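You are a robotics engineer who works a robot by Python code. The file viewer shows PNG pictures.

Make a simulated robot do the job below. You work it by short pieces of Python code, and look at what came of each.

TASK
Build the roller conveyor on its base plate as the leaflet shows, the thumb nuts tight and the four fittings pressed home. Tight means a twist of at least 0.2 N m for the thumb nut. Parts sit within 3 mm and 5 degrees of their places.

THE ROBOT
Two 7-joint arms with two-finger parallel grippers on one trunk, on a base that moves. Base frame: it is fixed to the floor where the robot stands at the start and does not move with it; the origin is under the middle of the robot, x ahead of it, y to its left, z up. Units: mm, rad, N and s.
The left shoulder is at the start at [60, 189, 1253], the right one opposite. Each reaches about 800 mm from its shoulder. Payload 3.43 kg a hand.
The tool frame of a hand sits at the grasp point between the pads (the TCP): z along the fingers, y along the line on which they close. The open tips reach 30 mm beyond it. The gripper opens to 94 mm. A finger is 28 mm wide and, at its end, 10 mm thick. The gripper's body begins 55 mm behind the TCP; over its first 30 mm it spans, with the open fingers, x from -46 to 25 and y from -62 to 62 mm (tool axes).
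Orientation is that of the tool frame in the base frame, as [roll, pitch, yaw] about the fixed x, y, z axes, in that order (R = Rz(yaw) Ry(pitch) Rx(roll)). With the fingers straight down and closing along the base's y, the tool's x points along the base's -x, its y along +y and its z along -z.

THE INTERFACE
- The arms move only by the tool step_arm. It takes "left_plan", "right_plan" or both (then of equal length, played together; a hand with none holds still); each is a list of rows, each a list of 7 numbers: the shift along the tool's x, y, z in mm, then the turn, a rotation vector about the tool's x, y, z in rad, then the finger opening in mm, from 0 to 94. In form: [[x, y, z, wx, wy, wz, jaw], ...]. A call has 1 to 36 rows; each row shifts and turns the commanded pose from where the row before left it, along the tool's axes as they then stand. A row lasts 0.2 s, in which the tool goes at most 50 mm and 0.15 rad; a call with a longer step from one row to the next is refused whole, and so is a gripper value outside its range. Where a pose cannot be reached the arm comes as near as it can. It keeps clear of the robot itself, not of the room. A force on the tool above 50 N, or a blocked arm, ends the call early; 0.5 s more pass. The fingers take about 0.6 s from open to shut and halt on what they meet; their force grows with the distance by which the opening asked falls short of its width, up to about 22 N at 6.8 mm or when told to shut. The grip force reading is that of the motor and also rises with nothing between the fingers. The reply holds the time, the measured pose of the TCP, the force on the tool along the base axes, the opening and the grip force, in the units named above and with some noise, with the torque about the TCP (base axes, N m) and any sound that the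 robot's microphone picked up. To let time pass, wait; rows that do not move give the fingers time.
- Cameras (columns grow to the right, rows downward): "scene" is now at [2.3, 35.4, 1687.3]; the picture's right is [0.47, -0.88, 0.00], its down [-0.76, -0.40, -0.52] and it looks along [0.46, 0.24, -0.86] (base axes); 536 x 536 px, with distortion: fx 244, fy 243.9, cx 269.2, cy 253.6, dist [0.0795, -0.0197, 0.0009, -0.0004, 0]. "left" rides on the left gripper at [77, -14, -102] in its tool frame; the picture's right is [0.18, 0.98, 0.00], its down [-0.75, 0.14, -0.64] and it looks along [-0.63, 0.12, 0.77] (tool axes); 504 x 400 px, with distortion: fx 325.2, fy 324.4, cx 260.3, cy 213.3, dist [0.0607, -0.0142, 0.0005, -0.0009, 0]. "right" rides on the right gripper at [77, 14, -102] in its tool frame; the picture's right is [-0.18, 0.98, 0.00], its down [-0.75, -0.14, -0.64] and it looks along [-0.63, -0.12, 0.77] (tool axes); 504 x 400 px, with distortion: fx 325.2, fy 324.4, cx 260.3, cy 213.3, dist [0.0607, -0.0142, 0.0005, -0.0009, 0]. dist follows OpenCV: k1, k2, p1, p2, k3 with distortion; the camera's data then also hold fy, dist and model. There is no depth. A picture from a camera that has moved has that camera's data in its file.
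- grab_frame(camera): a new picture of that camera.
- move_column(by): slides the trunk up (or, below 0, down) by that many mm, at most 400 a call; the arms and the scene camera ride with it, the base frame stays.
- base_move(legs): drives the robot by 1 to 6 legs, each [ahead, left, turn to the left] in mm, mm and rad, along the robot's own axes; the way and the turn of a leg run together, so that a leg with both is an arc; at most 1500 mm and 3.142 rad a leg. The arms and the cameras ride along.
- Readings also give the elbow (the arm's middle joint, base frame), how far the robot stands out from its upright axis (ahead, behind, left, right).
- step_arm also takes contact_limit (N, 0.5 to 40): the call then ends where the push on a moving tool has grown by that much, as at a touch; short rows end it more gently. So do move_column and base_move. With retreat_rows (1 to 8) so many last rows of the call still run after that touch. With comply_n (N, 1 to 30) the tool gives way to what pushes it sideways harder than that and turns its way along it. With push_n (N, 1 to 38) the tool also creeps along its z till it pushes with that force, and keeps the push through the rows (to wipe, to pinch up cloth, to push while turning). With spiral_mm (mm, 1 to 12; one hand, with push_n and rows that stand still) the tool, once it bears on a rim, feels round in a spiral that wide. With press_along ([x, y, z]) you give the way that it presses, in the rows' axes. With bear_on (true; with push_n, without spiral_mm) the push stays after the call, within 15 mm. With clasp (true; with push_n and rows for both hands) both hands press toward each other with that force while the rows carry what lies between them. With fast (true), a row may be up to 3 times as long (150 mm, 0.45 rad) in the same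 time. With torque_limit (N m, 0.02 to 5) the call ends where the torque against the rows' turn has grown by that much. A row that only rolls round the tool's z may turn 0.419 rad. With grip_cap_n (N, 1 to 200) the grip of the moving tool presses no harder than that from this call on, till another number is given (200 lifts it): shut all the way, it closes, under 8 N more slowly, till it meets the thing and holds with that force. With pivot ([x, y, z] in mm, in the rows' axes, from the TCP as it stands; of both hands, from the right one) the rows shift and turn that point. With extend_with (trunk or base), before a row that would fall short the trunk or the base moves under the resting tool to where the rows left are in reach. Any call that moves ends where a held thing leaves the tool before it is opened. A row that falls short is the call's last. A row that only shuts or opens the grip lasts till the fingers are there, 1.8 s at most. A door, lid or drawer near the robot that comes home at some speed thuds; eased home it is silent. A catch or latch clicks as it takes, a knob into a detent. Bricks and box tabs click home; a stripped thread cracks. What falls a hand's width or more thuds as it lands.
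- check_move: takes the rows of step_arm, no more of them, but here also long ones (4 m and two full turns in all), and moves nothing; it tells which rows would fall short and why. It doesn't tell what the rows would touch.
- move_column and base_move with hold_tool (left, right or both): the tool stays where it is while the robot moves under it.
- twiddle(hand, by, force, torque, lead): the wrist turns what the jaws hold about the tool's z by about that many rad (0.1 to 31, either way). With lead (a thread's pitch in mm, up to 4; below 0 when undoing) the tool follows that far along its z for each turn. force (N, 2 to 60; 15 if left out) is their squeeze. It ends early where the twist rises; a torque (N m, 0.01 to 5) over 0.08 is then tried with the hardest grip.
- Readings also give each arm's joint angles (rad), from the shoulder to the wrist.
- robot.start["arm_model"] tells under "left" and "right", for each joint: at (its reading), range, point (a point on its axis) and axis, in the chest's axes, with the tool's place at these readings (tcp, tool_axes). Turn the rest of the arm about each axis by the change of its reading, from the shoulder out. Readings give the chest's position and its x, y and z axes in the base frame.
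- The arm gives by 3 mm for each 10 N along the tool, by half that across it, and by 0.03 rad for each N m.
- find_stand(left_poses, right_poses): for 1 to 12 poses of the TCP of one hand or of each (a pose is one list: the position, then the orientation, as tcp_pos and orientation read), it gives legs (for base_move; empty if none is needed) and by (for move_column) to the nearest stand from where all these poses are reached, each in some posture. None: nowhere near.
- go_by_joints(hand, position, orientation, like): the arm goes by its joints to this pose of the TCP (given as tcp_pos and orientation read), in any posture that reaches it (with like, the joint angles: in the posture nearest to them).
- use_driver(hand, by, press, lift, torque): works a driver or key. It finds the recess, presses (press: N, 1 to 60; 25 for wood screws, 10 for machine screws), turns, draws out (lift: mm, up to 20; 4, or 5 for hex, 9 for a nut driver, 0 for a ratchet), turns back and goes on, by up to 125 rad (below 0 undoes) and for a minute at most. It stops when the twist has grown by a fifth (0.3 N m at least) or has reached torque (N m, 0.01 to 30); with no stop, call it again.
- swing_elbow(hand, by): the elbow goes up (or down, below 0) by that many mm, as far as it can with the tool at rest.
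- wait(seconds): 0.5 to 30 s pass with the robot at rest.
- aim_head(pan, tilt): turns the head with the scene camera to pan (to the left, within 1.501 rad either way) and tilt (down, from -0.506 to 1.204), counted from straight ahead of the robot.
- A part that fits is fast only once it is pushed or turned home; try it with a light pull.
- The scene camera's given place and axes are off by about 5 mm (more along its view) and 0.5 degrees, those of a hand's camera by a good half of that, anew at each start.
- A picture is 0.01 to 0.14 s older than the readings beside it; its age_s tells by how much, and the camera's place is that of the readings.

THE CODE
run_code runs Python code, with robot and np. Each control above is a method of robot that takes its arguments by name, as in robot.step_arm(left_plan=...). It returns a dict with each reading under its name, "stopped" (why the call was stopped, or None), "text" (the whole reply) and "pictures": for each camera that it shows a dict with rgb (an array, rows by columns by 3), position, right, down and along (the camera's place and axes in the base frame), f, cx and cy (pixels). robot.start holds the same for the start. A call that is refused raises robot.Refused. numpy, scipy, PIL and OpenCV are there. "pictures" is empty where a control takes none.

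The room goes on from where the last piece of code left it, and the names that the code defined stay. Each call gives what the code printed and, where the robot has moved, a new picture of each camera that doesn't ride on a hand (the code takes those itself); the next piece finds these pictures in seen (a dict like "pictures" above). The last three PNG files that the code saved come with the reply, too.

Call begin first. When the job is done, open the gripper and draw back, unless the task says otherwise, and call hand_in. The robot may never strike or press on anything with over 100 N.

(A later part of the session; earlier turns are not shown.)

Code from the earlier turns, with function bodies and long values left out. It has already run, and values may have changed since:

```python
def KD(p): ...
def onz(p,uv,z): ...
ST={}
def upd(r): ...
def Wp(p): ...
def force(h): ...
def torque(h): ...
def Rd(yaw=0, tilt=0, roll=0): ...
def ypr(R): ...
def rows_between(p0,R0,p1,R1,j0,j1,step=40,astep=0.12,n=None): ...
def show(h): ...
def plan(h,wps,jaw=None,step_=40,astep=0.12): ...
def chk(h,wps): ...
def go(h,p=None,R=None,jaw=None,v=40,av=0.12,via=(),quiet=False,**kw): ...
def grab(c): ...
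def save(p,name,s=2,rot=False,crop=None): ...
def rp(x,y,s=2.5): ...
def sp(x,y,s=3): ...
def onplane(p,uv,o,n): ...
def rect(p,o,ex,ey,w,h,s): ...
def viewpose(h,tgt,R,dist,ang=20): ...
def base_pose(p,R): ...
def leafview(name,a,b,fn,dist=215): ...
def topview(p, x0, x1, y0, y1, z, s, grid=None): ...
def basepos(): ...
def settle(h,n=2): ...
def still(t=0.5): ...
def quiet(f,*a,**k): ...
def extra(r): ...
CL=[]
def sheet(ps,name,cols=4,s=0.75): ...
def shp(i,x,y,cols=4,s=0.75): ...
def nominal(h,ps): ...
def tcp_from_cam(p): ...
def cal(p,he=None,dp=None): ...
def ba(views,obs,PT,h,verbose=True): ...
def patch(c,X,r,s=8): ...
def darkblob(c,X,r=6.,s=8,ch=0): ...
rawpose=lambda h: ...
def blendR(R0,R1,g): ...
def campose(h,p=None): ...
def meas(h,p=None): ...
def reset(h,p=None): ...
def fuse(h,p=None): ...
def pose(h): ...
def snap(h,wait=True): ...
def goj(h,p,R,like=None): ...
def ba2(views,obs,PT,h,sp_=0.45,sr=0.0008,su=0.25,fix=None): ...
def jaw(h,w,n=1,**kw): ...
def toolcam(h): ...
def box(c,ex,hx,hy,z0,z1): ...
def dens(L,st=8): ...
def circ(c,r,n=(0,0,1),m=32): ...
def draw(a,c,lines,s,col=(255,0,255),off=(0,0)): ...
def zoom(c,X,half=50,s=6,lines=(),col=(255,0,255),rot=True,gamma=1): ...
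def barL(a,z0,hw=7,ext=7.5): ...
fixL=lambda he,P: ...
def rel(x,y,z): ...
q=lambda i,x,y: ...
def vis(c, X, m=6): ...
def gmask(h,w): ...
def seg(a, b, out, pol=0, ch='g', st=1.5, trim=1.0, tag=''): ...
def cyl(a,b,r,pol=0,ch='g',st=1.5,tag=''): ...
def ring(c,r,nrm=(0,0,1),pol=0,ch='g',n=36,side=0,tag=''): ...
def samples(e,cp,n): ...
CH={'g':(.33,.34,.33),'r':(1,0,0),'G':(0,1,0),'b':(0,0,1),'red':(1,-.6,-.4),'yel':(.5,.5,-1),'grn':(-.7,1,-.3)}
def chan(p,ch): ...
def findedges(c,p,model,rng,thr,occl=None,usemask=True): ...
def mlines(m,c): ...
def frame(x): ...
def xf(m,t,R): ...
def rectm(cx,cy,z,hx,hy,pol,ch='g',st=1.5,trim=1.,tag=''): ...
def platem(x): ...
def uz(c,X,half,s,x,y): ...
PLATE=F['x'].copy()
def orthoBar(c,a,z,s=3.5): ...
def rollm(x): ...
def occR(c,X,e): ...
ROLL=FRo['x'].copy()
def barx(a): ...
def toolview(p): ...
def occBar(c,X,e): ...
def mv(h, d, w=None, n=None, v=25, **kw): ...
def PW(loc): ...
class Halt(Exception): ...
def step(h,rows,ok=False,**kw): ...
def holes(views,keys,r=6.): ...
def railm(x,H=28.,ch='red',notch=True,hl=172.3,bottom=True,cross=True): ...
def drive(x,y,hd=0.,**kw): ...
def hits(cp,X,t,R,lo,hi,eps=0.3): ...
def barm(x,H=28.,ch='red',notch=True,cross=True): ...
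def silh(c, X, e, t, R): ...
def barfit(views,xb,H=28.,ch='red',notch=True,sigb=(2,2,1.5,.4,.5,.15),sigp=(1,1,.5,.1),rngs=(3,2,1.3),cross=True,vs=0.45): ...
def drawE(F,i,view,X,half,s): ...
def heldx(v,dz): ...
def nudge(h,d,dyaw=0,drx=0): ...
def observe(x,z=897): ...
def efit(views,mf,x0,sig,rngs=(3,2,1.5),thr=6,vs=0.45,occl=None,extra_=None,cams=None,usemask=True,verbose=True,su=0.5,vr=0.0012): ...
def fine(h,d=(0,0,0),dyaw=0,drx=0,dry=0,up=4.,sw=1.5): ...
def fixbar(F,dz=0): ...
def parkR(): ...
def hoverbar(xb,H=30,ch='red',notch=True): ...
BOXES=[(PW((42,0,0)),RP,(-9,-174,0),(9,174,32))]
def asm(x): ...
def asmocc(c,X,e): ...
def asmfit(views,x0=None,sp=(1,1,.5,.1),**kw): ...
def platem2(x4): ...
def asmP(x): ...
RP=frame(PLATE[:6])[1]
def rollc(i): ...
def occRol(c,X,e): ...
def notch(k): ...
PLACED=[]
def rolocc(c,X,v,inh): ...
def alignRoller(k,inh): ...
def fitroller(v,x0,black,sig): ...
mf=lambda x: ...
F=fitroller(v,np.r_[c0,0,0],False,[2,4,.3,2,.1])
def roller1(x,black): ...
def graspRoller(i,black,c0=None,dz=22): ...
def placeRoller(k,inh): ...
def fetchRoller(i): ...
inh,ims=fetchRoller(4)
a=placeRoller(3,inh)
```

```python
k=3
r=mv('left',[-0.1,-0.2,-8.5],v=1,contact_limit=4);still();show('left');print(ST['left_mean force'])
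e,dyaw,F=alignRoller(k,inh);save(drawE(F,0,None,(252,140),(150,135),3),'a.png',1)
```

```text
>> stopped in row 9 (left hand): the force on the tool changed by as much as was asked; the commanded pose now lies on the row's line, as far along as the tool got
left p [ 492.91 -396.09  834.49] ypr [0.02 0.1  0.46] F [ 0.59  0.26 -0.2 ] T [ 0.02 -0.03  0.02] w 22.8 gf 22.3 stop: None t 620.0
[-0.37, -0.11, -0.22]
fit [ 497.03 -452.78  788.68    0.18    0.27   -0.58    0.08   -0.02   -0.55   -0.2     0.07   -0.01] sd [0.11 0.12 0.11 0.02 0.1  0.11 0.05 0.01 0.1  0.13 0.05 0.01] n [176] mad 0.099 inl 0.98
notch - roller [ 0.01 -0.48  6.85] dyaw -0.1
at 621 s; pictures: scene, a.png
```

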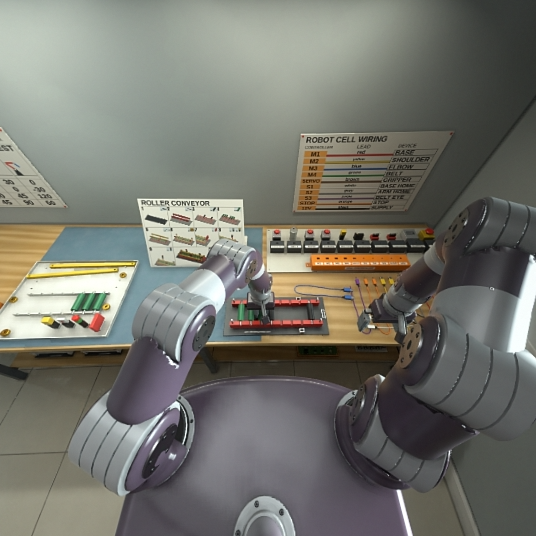

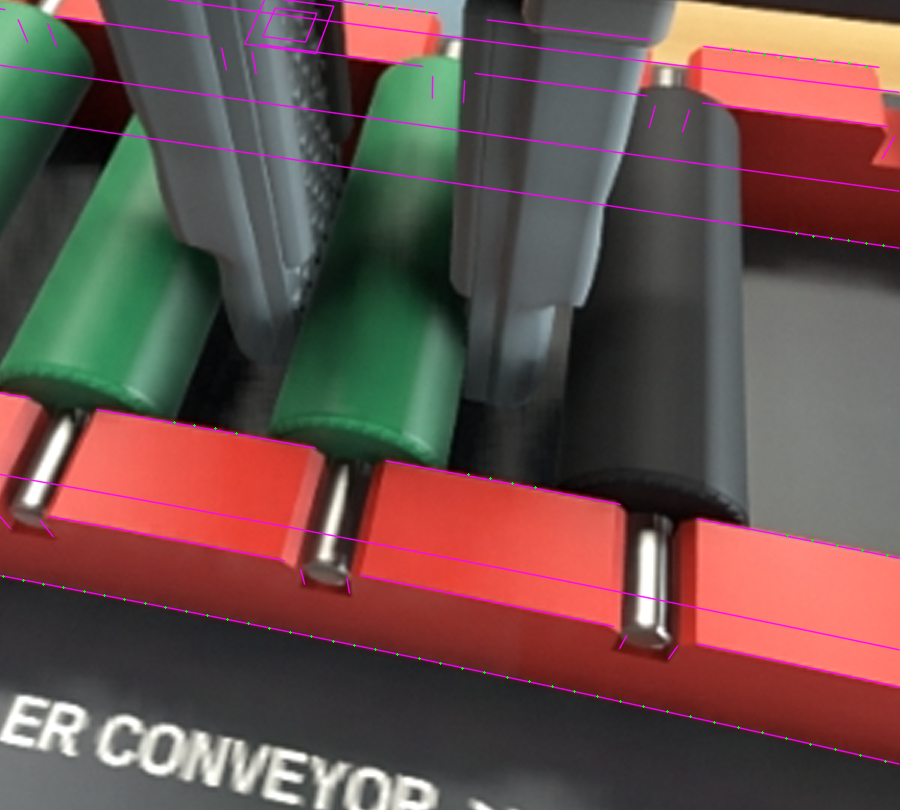

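```python
jaw('left',28);r=mv('left',[0,0,26],v=6);mv('left',[0,0,45],v=20);PLACED.append(3)
def roller1(x,pc,r=12.0):
    m=[cyl((-31,0,0),(31,0,0),r,*pc,st=2,tag=('body',))]
    for s in(1,-1): m+=[ring((s*33.6,0,0),r-.2,(s,0,0),*pc,n=48,tag=('end',s))]
    return xf(m,*frame([x[0],x[1],x[2],x[3],0,x[4]]))
def fitroller(v,x0,black,sig):
    F=efit([v],lambda x:roller1(x,(1,'grn'),11.85),x0,sig,vs=0,occl=occRol,rngs=(5,3),thr=3,verbose=False)
    mf=lambda x:roller1(x,(-1,'r'));x1=F['x'].copy();x1[2:]=x0[2:]
    F=efit([v],mf,x1,sig,vs=0,occl=occRol,rngs=(1.5,1.2));F['mf']=mf;return F
import inspect
def placeRoller(k,inh):
    n=notch(k);b=basepos();p=pose('left')[0]
    assert p[1]-b[1]>215
    drive(60,-405)
    p=pose('left')[0];go('left',(497,p[1],888),RP@Rd(0),via=[((p[0],p[1],888),Rd(0))],v=15,quiet=True)
    if n[1]<-440: drive(60,float(np.clip(n[1]-20,-490,-400)))
    tg=n+[inh[0],0,inh[2]+17]
    go('left',tg,RP@Rd(0),via=[((tg[0],tg[1],888),RP@Rd(0))],v=18,quiet=True)
    assert 21<ST['left_gripper_width']<25.5
    e,dyaw,F=alignRoller(k,inh);assert np.abs(e[:2]).max()<3.5
    mv('left',[e[0],e[1],e[2]+14]);e,dyaw,F=alignRoller(k,inh)
    if np.abs(e[:2]).max()>0.9:
        fine('left',[e[0],e[1],0],dyaw,up=3);e,dyaw,F=alignRoller(k,inh)
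    assert np.abs(e[:2]).max()<1.2
    mv('left',[e[0]*.7,e[1]*.7,-1]);e[2]+=1
    for it in range(2):
        r=mv('left',[0,0,e[2]-10],v=1.5,contact_limit=3.5);still();show('left')
        e,dyaw,F=alignRoller(k,inh);im=drawE(F,0,None,(252,140),(150,135),2)
        if e[2]>6.3 or np.abs(e[:2]).max()>1: break
    if not 6.3<e[2]<9.5: save(im,'a.png',1.5);raise Halt('depth')
    jaw('left',28);r=mv('left',[0,0,26],v=6);mv('left',[0,0,45],v=20);PLACED.append(k)
    return snap('left')
inh,ims=fetchRoller(5)
a=placeRoller(5,inh);save(a,'a.png',2,True);sheet(ims,'b.png',2,1)
```

```text
(pose re-synced)
base [98.65 67.72] 0.34 None 628.2
fit [566.31 311.29 797.79  -0.4    0.02] sd [0.11 0.07 0.17 0.17 0.1 ] n [63] mad 0.204 inl 0.76
roller - tcp [  0.28   0.67 -48.45]
left p [565.97 310.91 819.88] ypr [-0.43  0.19 -0.04] F [0.2  1.02 0.2 ] T [ 0.01 -0.04  0.  ] w 23.0 gf 22.3 stop: None t 633.2
left p [565.82 310.64 852.14] ypr [-0.42  0.19 -0.04] F [ 0.44 -0.23 -0.4 ] T [ 0.02 -0.    0.01] w 23.0 gf 22.2 stop: None t 635.7
fit [565.75 310.57 830.06  -0.39   0.12] sd [0.14 0.08 0.26 0.09 0.33] n [40] mad 0.143 inl 0.95
in hand [-0.04  0.05 22.31] pitch 0.11513648254773305
base [  52.77 -409.08] -0.34 None 640.2
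base [  64.52 -487.39] 0.06 None 644.2
fit [ 497.63 -452.53  789.17    0.28    0.2    -0.51    0.09   -0.02   -0.45   -0.26    0.06   -0.01] sd [0.14 0.15 0.17 0.02 0.11 0.13 0.05 0.01 0.12 0.13 0.05 0.01] n [196] mad 0.118 inl 0.94
notch - roller [  0.08   0.54 -17.06] dyaw -0.2
fit [ 497.49 -452.76  789.      0.22    0.18   -0.52    0.09   -0.02   -0.45   -0.26    0.06   -0.02] sd [0.14 0.15 0.18 0.02 0.12 0.13 0.05 0.01 0.12 0.13 0.05 0.01] n [174] mad 0.093 inl 0.97
notch - roller [  0.28   0.4  -14.16] dyaw -0.19
  >> stopped in row 16 (left hand): the force on the tool changed by as much as was asked; the commanded pose now lies on the row's line, as far along as the tool got
left p [ 497.05 -471.93  833.74] ypr [ 0.26 -0.09  0.43] F [-0.17  0.32 -0.6 ] T [-0.01 -0.02 -0.02] w 23.0 gf 21.8 stop: None t 653.5
fit [ 496.9  -452.44  788.7     0.23    0.1    -0.53    0.08   -0.02   -0.38   -0.25    0.07   -0.02] sd [0.14 0.17 0.16 0.02 0.12 0.14 0.05 0.01 0.12 0.14 0.05 0.01] n [160] mad 0.087 inl 0.98
notch - roller [-0.2  -0.31  7.15] dyaw -0.22
at 658 s; pictures: scene, a.png, b.png
```

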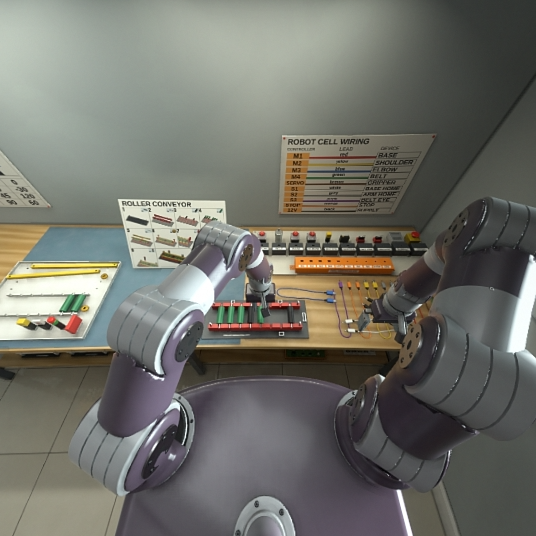

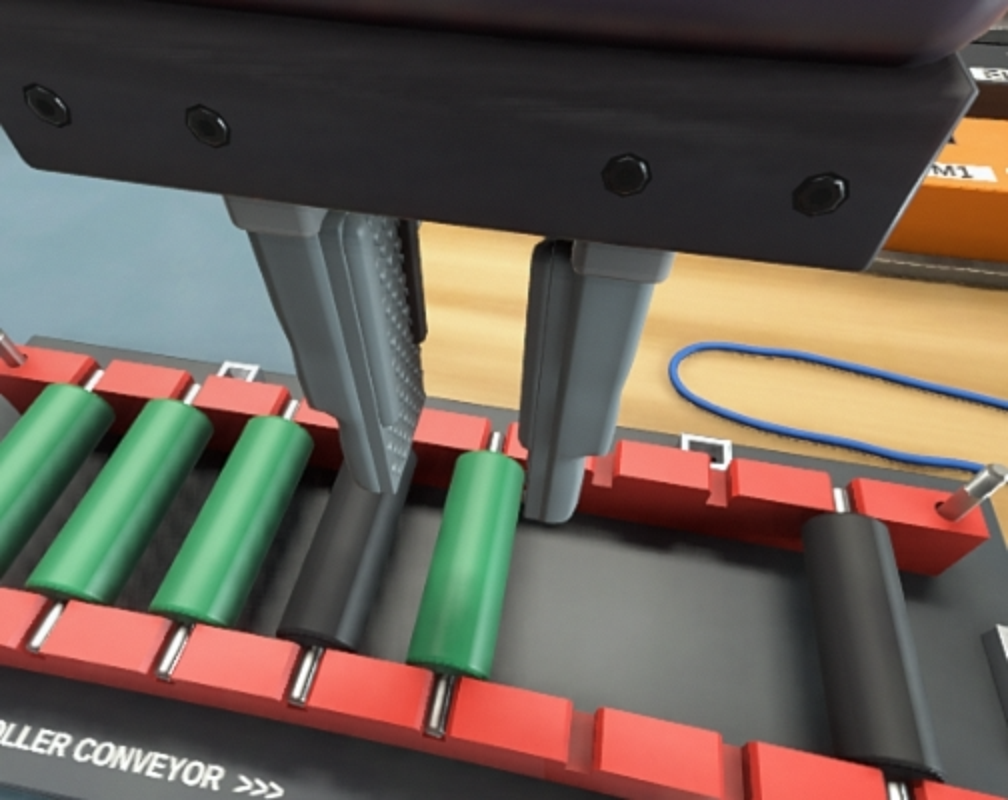

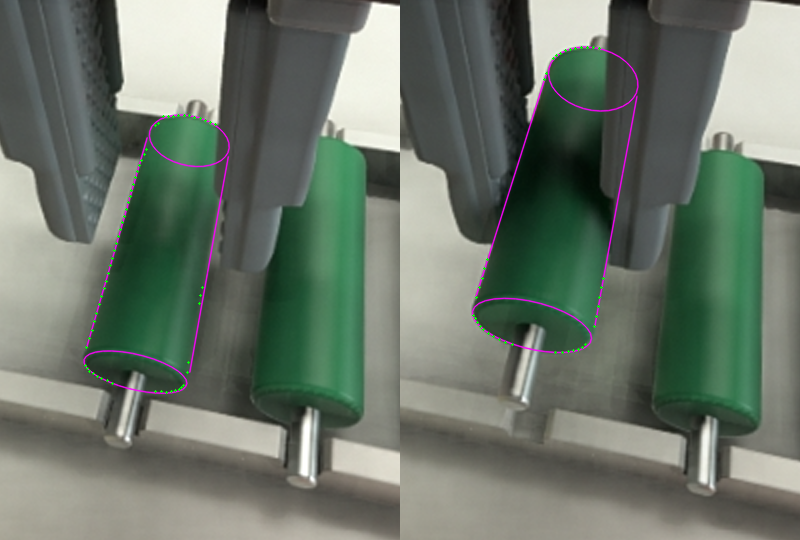

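```python
inh,ims=fetchRoller(6)
a=placeRoller(6,inh);save(a,'a.png',2,True);sheet(ims,'b.png',2,1)
```

```text
base [100.32  22.64] 0.0 None 662.5
fit [565.86 273.38 797.71  -0.43   0.02] sd [0.11 0.06 0.18 0.17 0.1 ] n [68] mad 0.231 inl 0.68
roller - tcp [  1.66   1.12 -47.64]
left p [566.34 273.01 819.93] ypr [-0.44  0.03 -0.01] F [-0.18 -0.13  0.4 ] T [-0.03  0.03  0.01] w 22.8 gf 22.0 stop: None t 667.4
left p [566.59 272.98 851.98] ypr [-0.44  0.03  0.04] F [-0.36 -0.26 -1.2 ] T [ 0.02  0.06 -0.01] w 22.8 gf 21.9 stop: None t 670.0
fit [565.34 273.22 829.85  -0.42  -0.04] sd [0.13 0.08 0.26 0.09 0.33] n [42] mad 0.141 inl 0.98
in hand [ 1.29  0.1  22.03] pitch -0.03919525860743898
base [  60.73 -400.62] 0.11 None 674.5
base [  57.8  -491.98] 0.0 None 678.4
fit [ 497.06 -452.24  789.08    0.2     0.22   -0.52    0.09   -0.02   -0.34   -0.1     0.06   -0.01] sd [0.11 0.09 0.15 0.02 0.1  0.14 0.05 0.01 0.09 0.11 0.05 0.01] n [219] mad 0.113 inl 0.95
notch - roller [ -0.15   0.48 -17.17] dyaw -0.07
fit [ 497.1  -452.66  789.06    0.26    0.27   -0.35    0.08   -0.02   -0.37   -0.1     0.06   -0.02] sd [0.13 0.09 0.15 0.02 0.1  0.13 0.05 0.01 0.1  0.11 0.05 0.01] n [220] mad 0.109 inl 0.87
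notch - roller [  0.34   0.23 -13.61] dyaw 0.05
  >> stopped in row 16 (left hand): the force on the tool changed by as much as was asked; the commanded pose now lies on the row's line, as far along as the tool got
left p [ 498.11 -509.14  833.43] ypr [-0.02 -0.01  0.62] F [-0.67  1.94 -0.8 ] T [ 0.02 -0.01  0.02] w 22.8 gf 21.8 stop: None t 688.6
fit [ 496.82 -451.84  789.12    0.16    0.23   -0.5     0.09   -0.02   -0.33   -0.11    0.06   -0.01] sd [0.09 0.09 0.16 0.02 0.12 0.14 0.05 0.01 0.07 0.11 0.05 0.01] n [148] mad 0.084 inl 0.92
notch - roller [-0.06 -0.32  7.35] dyaw -0.06
at 693 s; pictures: scene, a.png, b.png
```

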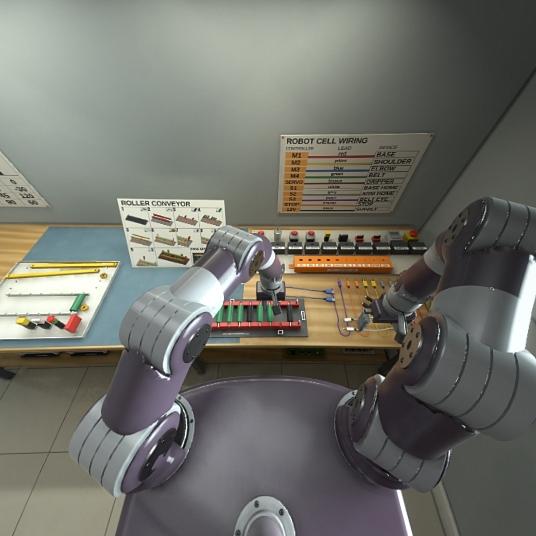

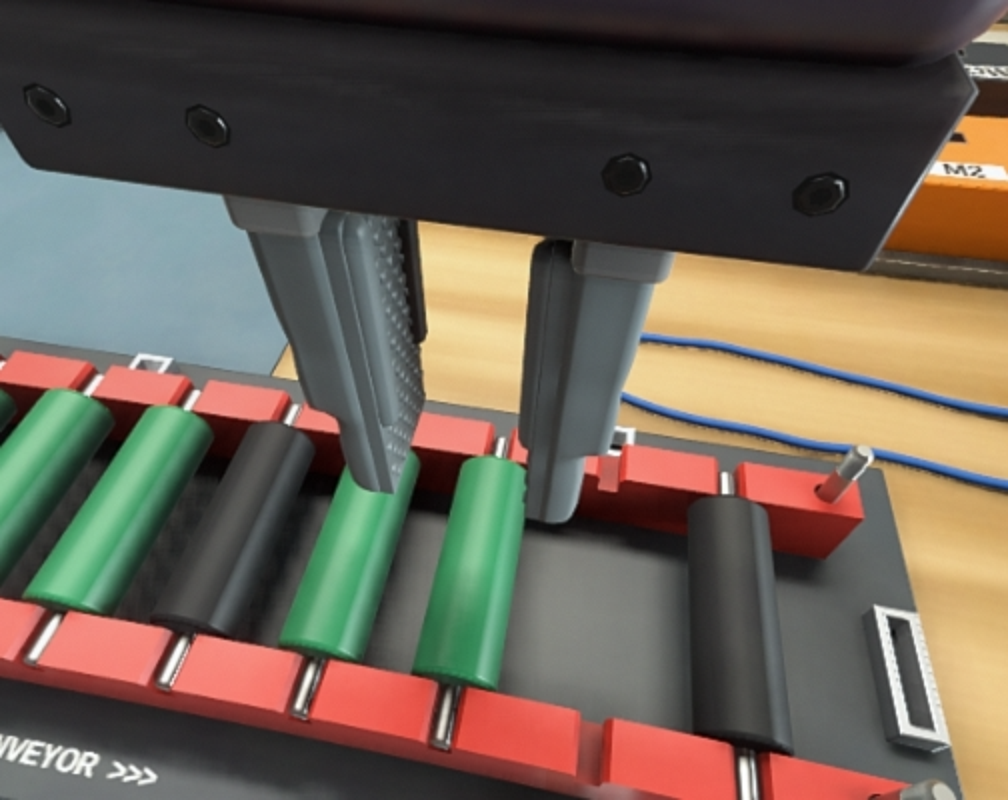

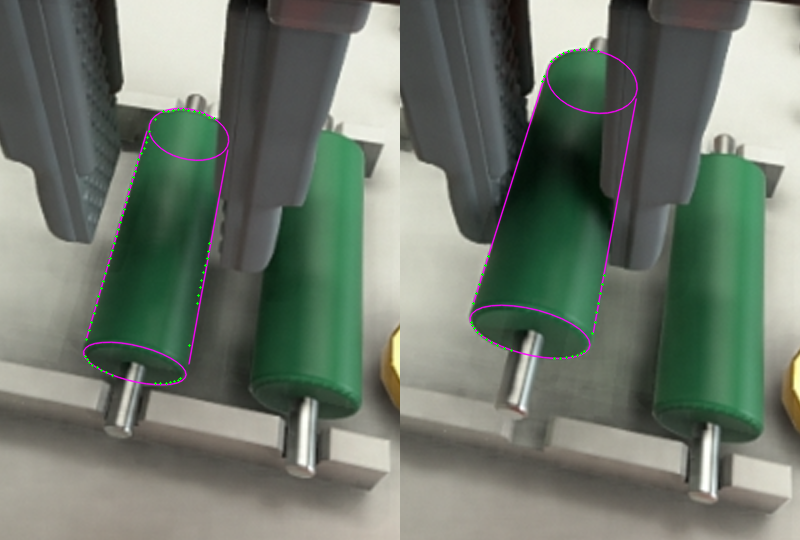

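```python
def graspRoller(i,black,c0=None,dz=22,ox=0):
    if c0 is None: c0=np.r_[rollc(i),ROLL[4],0]
    v=snap('left');F=fitroller(v,c0,black,[2,2,.2,.4,.1]);d=F['x'][:3]-v['tcpc'][0];print('roller - tcp',d)
    assert np.abs(d[:2]).max()<3
    mv('left',[d[0]+ox,d[1],-3]);r=mv('left',[0,0,d[2]+3+dz],v=4,contact_limit=3)
    if r['stopped']: show('left');raise Halt('touch')
    jaw('left',0);still();show('left');assert 21<ST['left_gripper_width']<25.5
    mv('left',[0,0,10],v=4);mv('left',[0,0,22],v=8);v=snap('left');show('left')
    t,R=v['tcpc'];F2=fitroller(v,np.r_[t+R@[ox,0,dz],ypr(R)[0],0],black,[2,.3,.5,.1,.5])
    inh=R.T@(F2['x'][:3]-t);print('in hand',inh,'pitch',F2['x'][4])
    return inh,[drawE(F,0,None,(252,140),(100,135),2),drawE(F2,0,None,(252,140),(100,135),2)]
c0=rollc(7)
go('left',rel(450,170,915),Rd(0),jaw=28,quiet=True)
drive(100,c0[1]-245)
go('left',c0+[0,0,48],Rd(ROLL[4]),via=[(c0+[0,0,115],Rd(ROLL[4]))],quiet=True)
inh,ims=graspRoller(7,False,ox=9)
p=pose('left')[0];go('left',(595,p[1],857),Rd(0),v=10,quiet=True)
a=placeRoller(7,inh);save(a,'a.png',2,True);sheet(ims,'b.png',2,1)
```

```text
base [ 98.51 -14.05] 0.34 None 697.9
fit [565.66 234.79 797.81  -0.39   0.01] sd [0.09 0.06 0.17 0.17 0.1 ] n [65] mad 0.139 inl 0.78
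roller - tcp [  0.49   1.12 -48.33]
left p [574.87 235.06 819.54] ypr [-0.42  0.14 -0.15] F [ 1.02 -0.42  0.  ] T [-0.04 -0.05  0.03] w 22.7 gf 22.3 stop: None t 703.1
left p [574.91 235.23 851.28] ypr [-0.42  0.17 -0.16] F [ 0.77  0.61 -0.7 ] T [0.02 0.01 0.02] w 22.7 gf 21.8 stop: None t 705.6
fit [565.32 235.49 829.38  -0.45  -0.16] sd [0.11 0.07 0.23 0.09 0.32] n [49] mad 0.199 inl 0.92
in hand [ 9.77  0.27 21.68] pitch -0.15762757413965495
base [  58.31 -401.15] 0.11 None 709.9
base [  60.16 -490.51] -0.06 None 713.9
fit [ 496.84 -452.03  789.3     0.26    0.13   -0.58    0.08   -0.03   -0.47   -0.12    0.06   -0.01] sd [0.09 0.07 0.15 0.03 0.1  0.15 0.05 0.01 0.07 0.12 0.05 0.01] n [242] mad 0.197 inl 0.93
notch - roller [ -0.16   1.31 -16.52] dyaw -0.24
fit [ 497.37 -451.76  788.99    0.18    0.12   -0.58    0.08   -0.03   -0.45   -0.08    0.06   -0.01] sd [0.09 0.07 0.15 0.03 0.1  0.15 0.05 0.01 0.07 0.11 0.05 0.01] n [239] mad 0.152 inl 0.9
notch - roller [  0.02   0.26 -14.51] dyaw -0.27
  >> stopped in row 16 (left hand): the force on the tool changed by as much as was asked; the commanded pose now lies on the row's line, as far along as the tool got
left p [ 507.54 -547.58  832.95] ypr [0.08 0.16 0.41] F [ 0.51  2.9  -0.7 ] T [ 0.07 -0.    0.02] w 22.7 gf 22.1 stop: None t 724.5
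fit [ 497.68 -451.64  789.3     0.22    0.23   -0.23    0.07   -0.02   -0.52   -0.11    0.05   -0.02] sd [0.08 0.07 0.13 0.03 0.11 0.07 0.05 0.01 0.06 0.13 0.05 0.01] n [253] mad 0.161 inl 0.87
notch - roller [0.16 0.21 7.45] dyaw 0.07
at 728 s; pictures: scene, a.png, b.png
```

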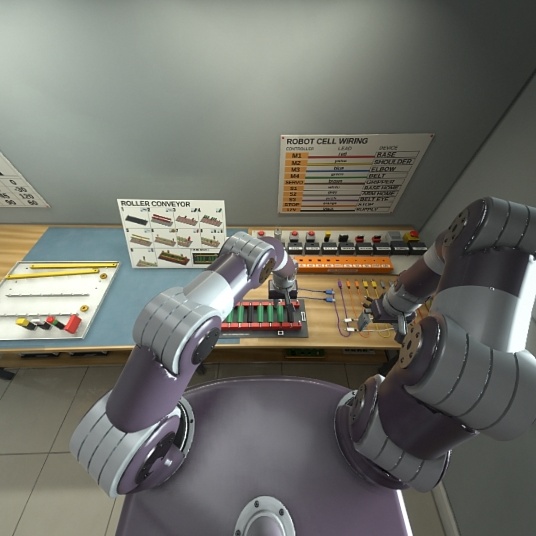

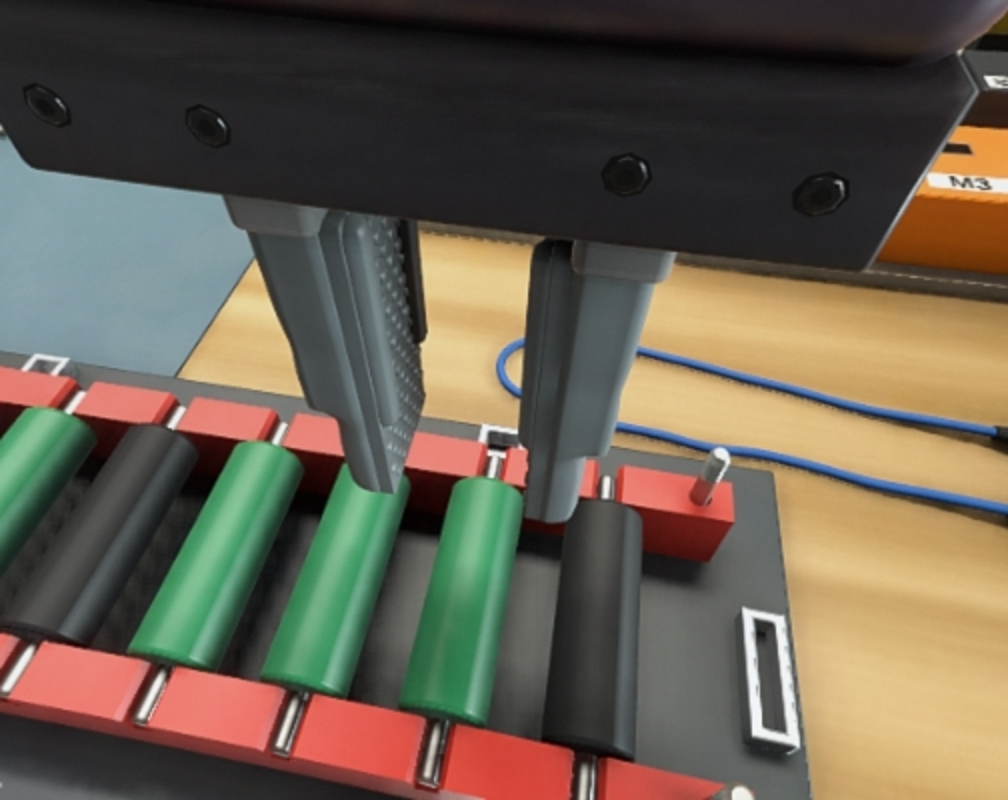

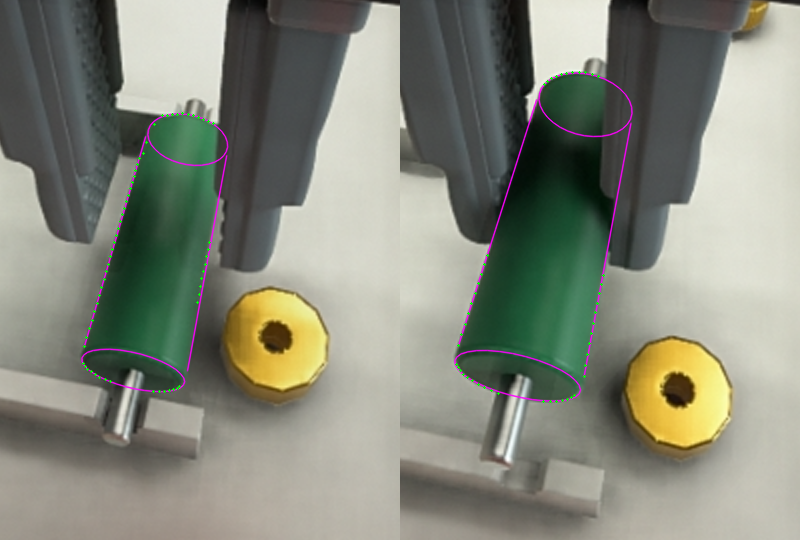

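```python
go('left',rel(450,200,930),Rd(-90),jaw=30,quiet=True)
drive(120,170);drive(168,170);print(ST['stands out'])
xa=barx('yA');xB=barx('yB')
for q_ in[(xa[0],xa[1],835),(xB[0],xB[1],835),(xB[0],xB[1],870)]: print(chk('left',[(q_,Rd(-90))])[:250])
go('left',(725,340,890),Rd(-90),jaw=94);a=snap('left')
go('left',(725,340,890),Rd(0));b=snap('left')
print(ST['left_joint angles'],ST['chest position'])
save(a,'a.png',2.5,True);save(b,'b.png',2.5,True)
```

```text
(pose re-synced)
base [120.95 159.17] -0.4 None 736.0
base [172.59 170.5 ] 0.06 None 738.0
[498.0, 265.0, 306.0, 399.0]
every row is in reach
every row is in reach
every row is in reach
left p [724.78 339.94 890.05] ypr [-89.98   0.03  -0.18] F [0.73 0.52 0.4 ] T [ 0.01 -0.02 -0.01] w 94.1 gf 0.0 stop: None t 739.1
left p [724.48 339.86 890.48] ypr [ 0.1   0.06 -0.02] F [-0.22  0.    0.1 ] T [-0.02  0.05 -0.01] w 94.1 gf 0.0 stop: None t 742.7
[-0.044, 1.101, 0.428, 0.969, 0.002, 0.639, 0.044] [72.7, 233.4, 1248.2]
at 743 s; pictures: scene, a.png, b.png
```

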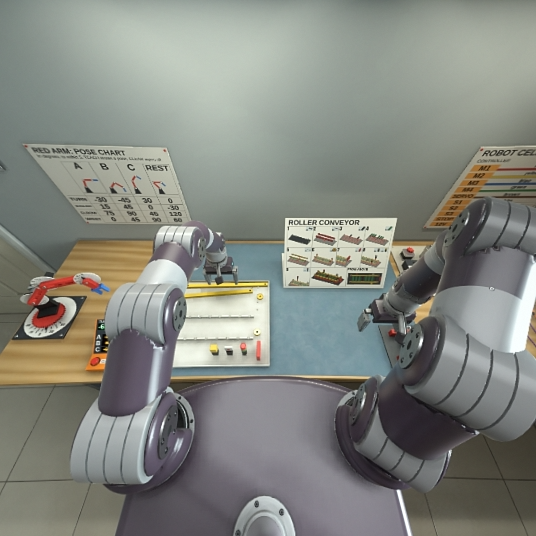

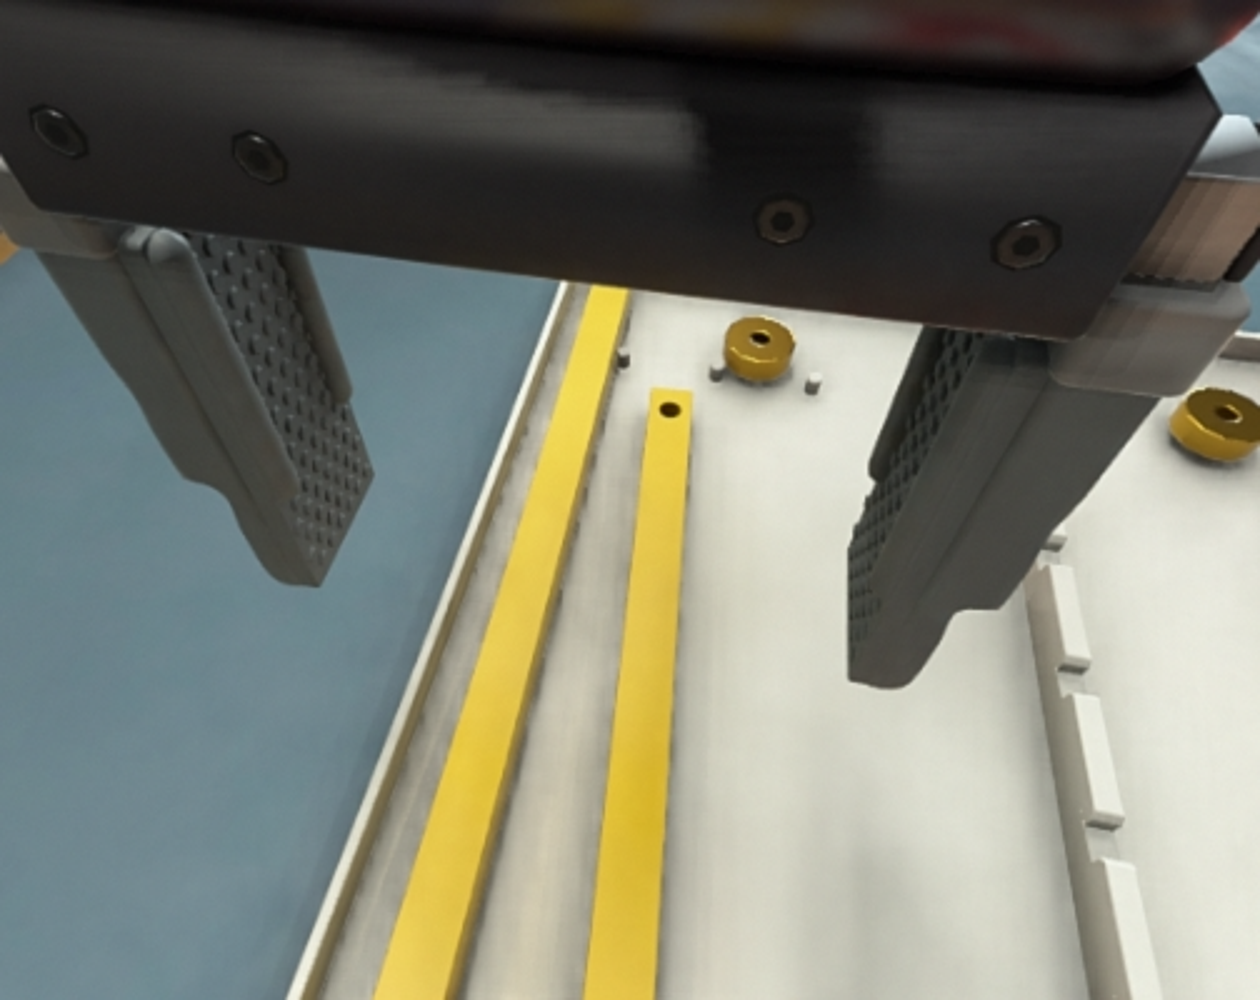

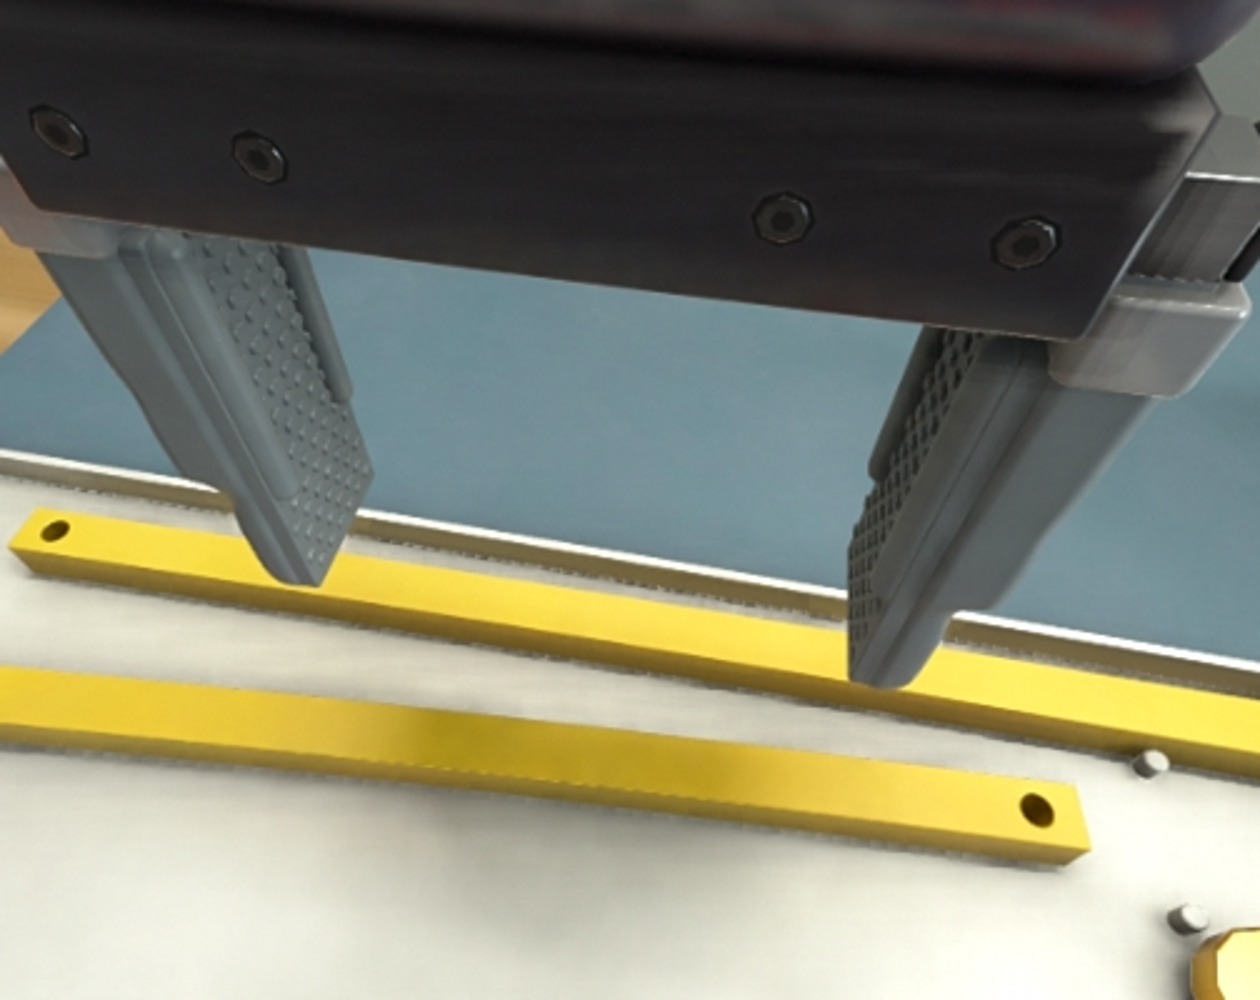

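```python
ca,cb=cal(a),cal(b)
for uv in[(400,790),(440,690)]:
    print('rim inner top',onz(ca,rp(uv[0]-8,uv[1]),793.5))
save(topview(ca,700,790,280,400,793.5,8,10),'a.png',1)
tb,Rb=frame(xB)
def mfS(x): return barm(x[:6],x[6],'yel',False)
for xx in(xa,xB):
    tb,Rb=frame(xx)
    F=efit([a,b,CL[10],CL[11],CL[2],CL[16]],mfS,np.r_[xx,13.5],[.5,.5,.1,.1,.01,.01,2],occl=lambda c,X,e:silh(c,X,e,tb,Rb),rngs=(2.5,1.5,1))
```

```text
rim inner top [766.81 367.21 793.5 ]
rim inner top [765.71 342.03 793.5 ]
fit [707.65 398.44 797.24   4.33   0.    -0.    12.75] sd [0.21 0.2  0.1  0.03 0.01 0.01 0.07] n [160, 218, 156, 154, 153, 149] mad 0.07 inl 0.98
fit [749.06 336.16 797.3    0.69   0.    -0.    12.86] sd [0.22 0.22 0.1  0.04 0.01 0.01 0.07] n [170, 236, 162, 166, 103, 93] mad 0.083 inl 0.93
at 743 s; pictures: a.png
```

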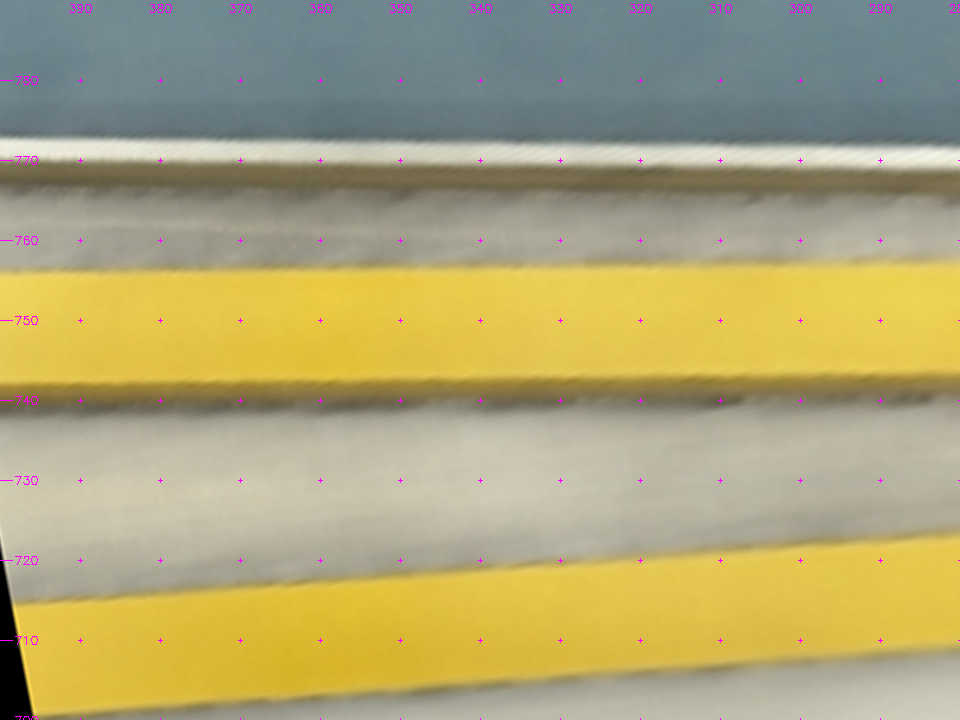

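```python
SH=13.;DZ=22.5
def graspStrip(xb,w):
    go('left',(xb[0],xb[1],xb[2]+36),Rd(-90+xb[3]),jaw=w,via=[((xb[0],xb[1],880),Rd(-90+xb[3]))],v=25)
    v,F,d=hoverbar(xb,SH,'yel',False);im=drawE(F,0,v,(252,140),(100,135),2)
    dy=F['x'][3]-90-ypr(v['tcpc'][1])[0]
    fine('left',[d[0],xb[1]-pose('left')[0][1],0],dy,up=3)
    v,F,d=hoverbar(xb,SH,'yel',False)
    mv('left',[d[0],0,-2]);r=mv('left',[0,0,d[2]+2+DZ],v=2,contact_limit=3);show('left')
    if r['stopped']: raise Halt('touch')
    jaw('left',0);still();show('left');assert 12<ST['left_gripper_width']<15;g0=snap('left')
    mv('left',[0,0,6],v=3);still(1);show('left');print(ST['left_mean force'])
    mv('left',[0,0,24],v=8);g1=snap('left');show('left')
    return [im,zoom(g0,(252,140),(100,135),2),zoom(g1,(252,140),(100,135),2)]
ims=graspStrip(xa,24);sheet(ims,'a.png',3,1)
```

```text
left p [708.41 398.38 832.3 ] ypr [-85.62  -0.06   0.05] F [-0.8   0.42  0.  ] T [0.05 0.03 0.02] w 24.1 gf 0.1 stop: None t 746.6
fit [707.01 398.35 797.04   4.28  -0.    -0.  ] sd [0.08 0.7  0.3  0.04 0.01 0.01] n [84] mad 0.076 inl 0.77
bar in tool [ 0.03 -1.56 35.2 ] dyaw -0.12188568129428745 w 24.1
fit [707.68 398.35 797.02   4.25  -0.    -0.  ] sd [0.08 0.7  0.29 0.04 0.01 0.01] n [88] mad 0.089 inl 0.78
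bar in tool [-0.09  0.68 36.22] dyaw -0.012915502551990699 w 24.1
left p [707.65 398.65 819.04] ypr [-85.72  -0.13   0.06] F [-0.34  0.63 -0.1 ] T [-0.    0.04  0.01] w 24.1 gf 0.0 stop: None t 750.9
left p [707.65 398.65 819.04] ypr [-85.72  -0.13   0.06] F [ 1.02 -0.2   0.3 ] T [ 0.    0.   -0.01] w 13.2 gf 22.2 stop: None t 752.0
left p [707.69 398.53 824.74] ypr [-85.75  -0.13   0.03] F [ 0.09  0.18 -0.7 ] T [-0.02 -0.01 -0.01] w 13.2 gf 22.0 stop: None t 754.4
[0.11, -0.31, -0.67]
left p [707.81 398.61 848.56] ypr [-85.72  -0.17   0.01] F [ 0.5   0.53 -1.5 ] T [-0.03 -0.01  0.  ] w 13.2 gf 21.7 stop: None t 755.9
at 756 s; pictures: scene, a.png
```

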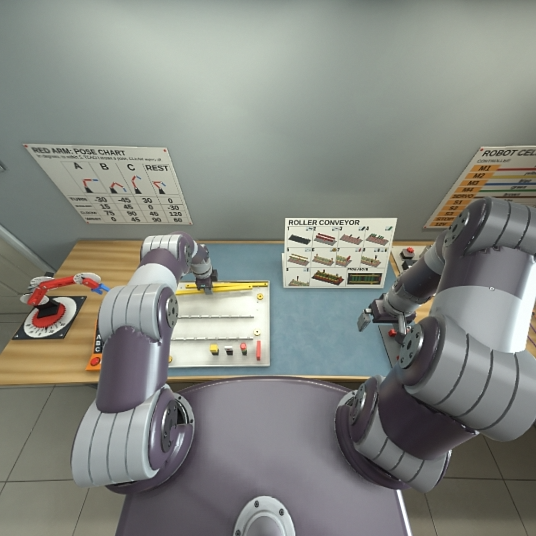

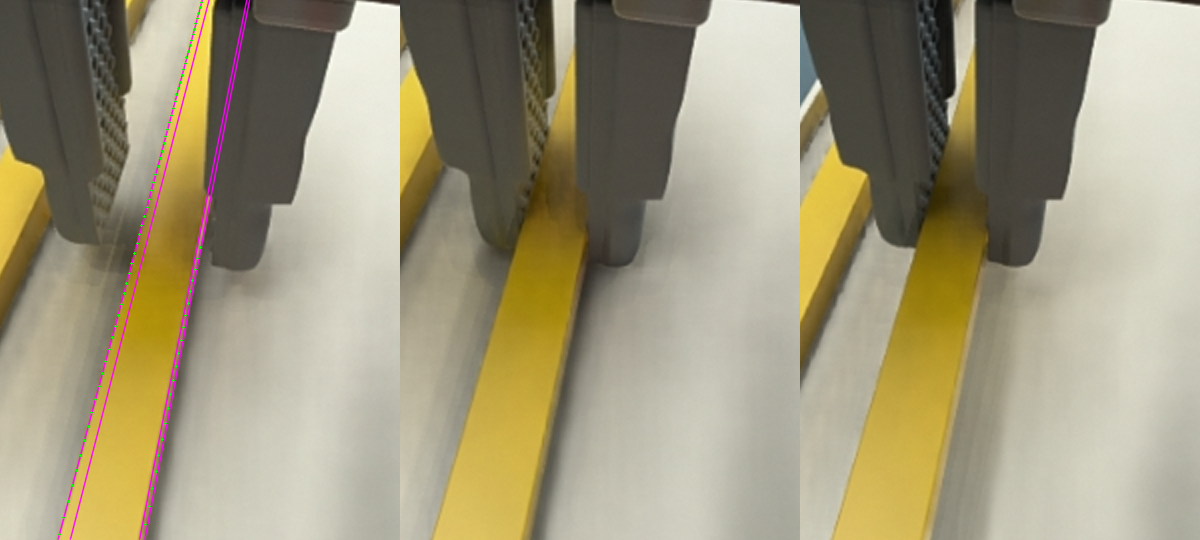

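```python
def carryStrip(side,DZ):
    p=pose('left')[0];b=basepos()
    go('left',(645,b[1]+235,850),Rd(-90),v=10,quiet=True)
    drive(100,-290);p=pose('left')[0]
    go('left',(p[0]-10,p[1],897),Rd(-90),v=12,quiet=True)
    drive(62,-490);assert 12<ST['left_gripper_width']<15
    tg=PW((side*42,0,55.9+6+SH+DZ))
    go('left',tg,RP@Rd(-90),via=[((tg[0],tg[1],897),RP@Rd(-90))],v=12)
def barfit(views,xb,H=28.,ch='red',notch=True,sigb=(2,2,1.5,.4,.5,.15),sigp=(1,1,.5,.1),rngs=(3,2,1.3),cross=True,vs=0.45):
    tb,Rb=frame(xb);tp=frame(PLATE[:6])[0]
    def occ(c,X,e):
        g=e['tag']
        if isinstance(g,tuple): return silh(c,X,e,tb,Rb)
        ok=~hits(c['position'],X,tb,Rb,(-9,-174,-H-2),(9,174,2))
        for b in BOXES: ok&=~hits(c['position'],X,*b)
        if g=='e': ok&=c['position'][0]<tp[0]+77
        if g=='ef': ok&=c['position'][0]>tp[0]-76
        return ok
    def mf(x):
        m=barm(x[:6],H,ch,notch,cross)+platem2(x[6:10])
        xp=PLATE.copy();xp[:4]=x[6:10];t,R=frame(xp[:6])
        return m+xf([cyl((a*42,b*162.3,STUD0[0]),(a*42,b*162.3,53),3.0,0,st=1,tag='s') for a in(1,-1) for b in(1,-1)],t,R)
    F=efit(views,mf,np.r_[xb,PLATE[:4]],np.r_[sigb,sigp],rngs=rngs,occl=occ,vs=vs);F['mf']=mf
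    tb,Rb=frame(F['x'][:6]);x=PLATE.copy();x[:4]=F['x'][6:10];tp,Rp=frame(x[:6])
    side=np.sign((tb-tp)[0]);err=[]
    for s in(1,-1): err.append(tp+Rp@[side*42,s*162.3,55.9]-(tb+Rb@[0,s*162.3,-H]))
    F['err']=np.array(err);print('stud - hole  L',err[0],'R',err[1]);return F
STUD0=[33]
PLATE[:4]=[497.1,-452.45,788.95,0.15];RP=frame(PLATE[:6])[1]
BOXES=[(PW((s*42,0,0)),RP,(-9,-174,0),(9,174,31)) for s in(1,-1)]+[(PW((0,0,0)),RP,(-36,-147,8),(36,147,36))]
DZ=21.9
carryStrip(1,DZ)
go('right',(500,-680,940),Rd(0))
views=observe(539,892);xb=heldx(views[2],DZ);F=barfit(views,xb,SH,'yel',False,rngs=(4,2.5,1.3))
sheet([drawE(F,i,views[i],(252,140),(150,135),2) for i in range(3)],'a.png',3,1)
```

```text
base [  96.34 -283.51] -0.11 None 761.4
base [  63.38 -490.18] 0.0 None 765.2
left p [ 539.21 -452.21  885.91] ypr [-89.83  -0.26  -0.11] F [ 0.21 -0.45 -1.1 ] T [-0.   -0.01  0.  ] w 13.2 gf 22.4 stop: None t 769.2
right p [ 499.51 -680.1   940.02] ypr [-0.13 -0.03 -0.11] F [ 0.13 -0.18  0.4 ] T [-0.01  0.04  0.  ] w 93.8 gf 0.0 stop: None t 770.7
fit [ 538.89 -452.32  865.94    0.2    -0.05    0.16  497.36 -452.76  789.25    0.07] sd [0.3  0.28 0.65 0.07 0.22 0.14 0.28 0.27 0.25 0.04] n [241, 264, 122] mad 0.176 inl 0.89
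stud - hole  L [ 0.88 -0.73 -6.64] R [ 0.12 -0.73 -8.94]
at 777 s; pictures: scene, a.png
```

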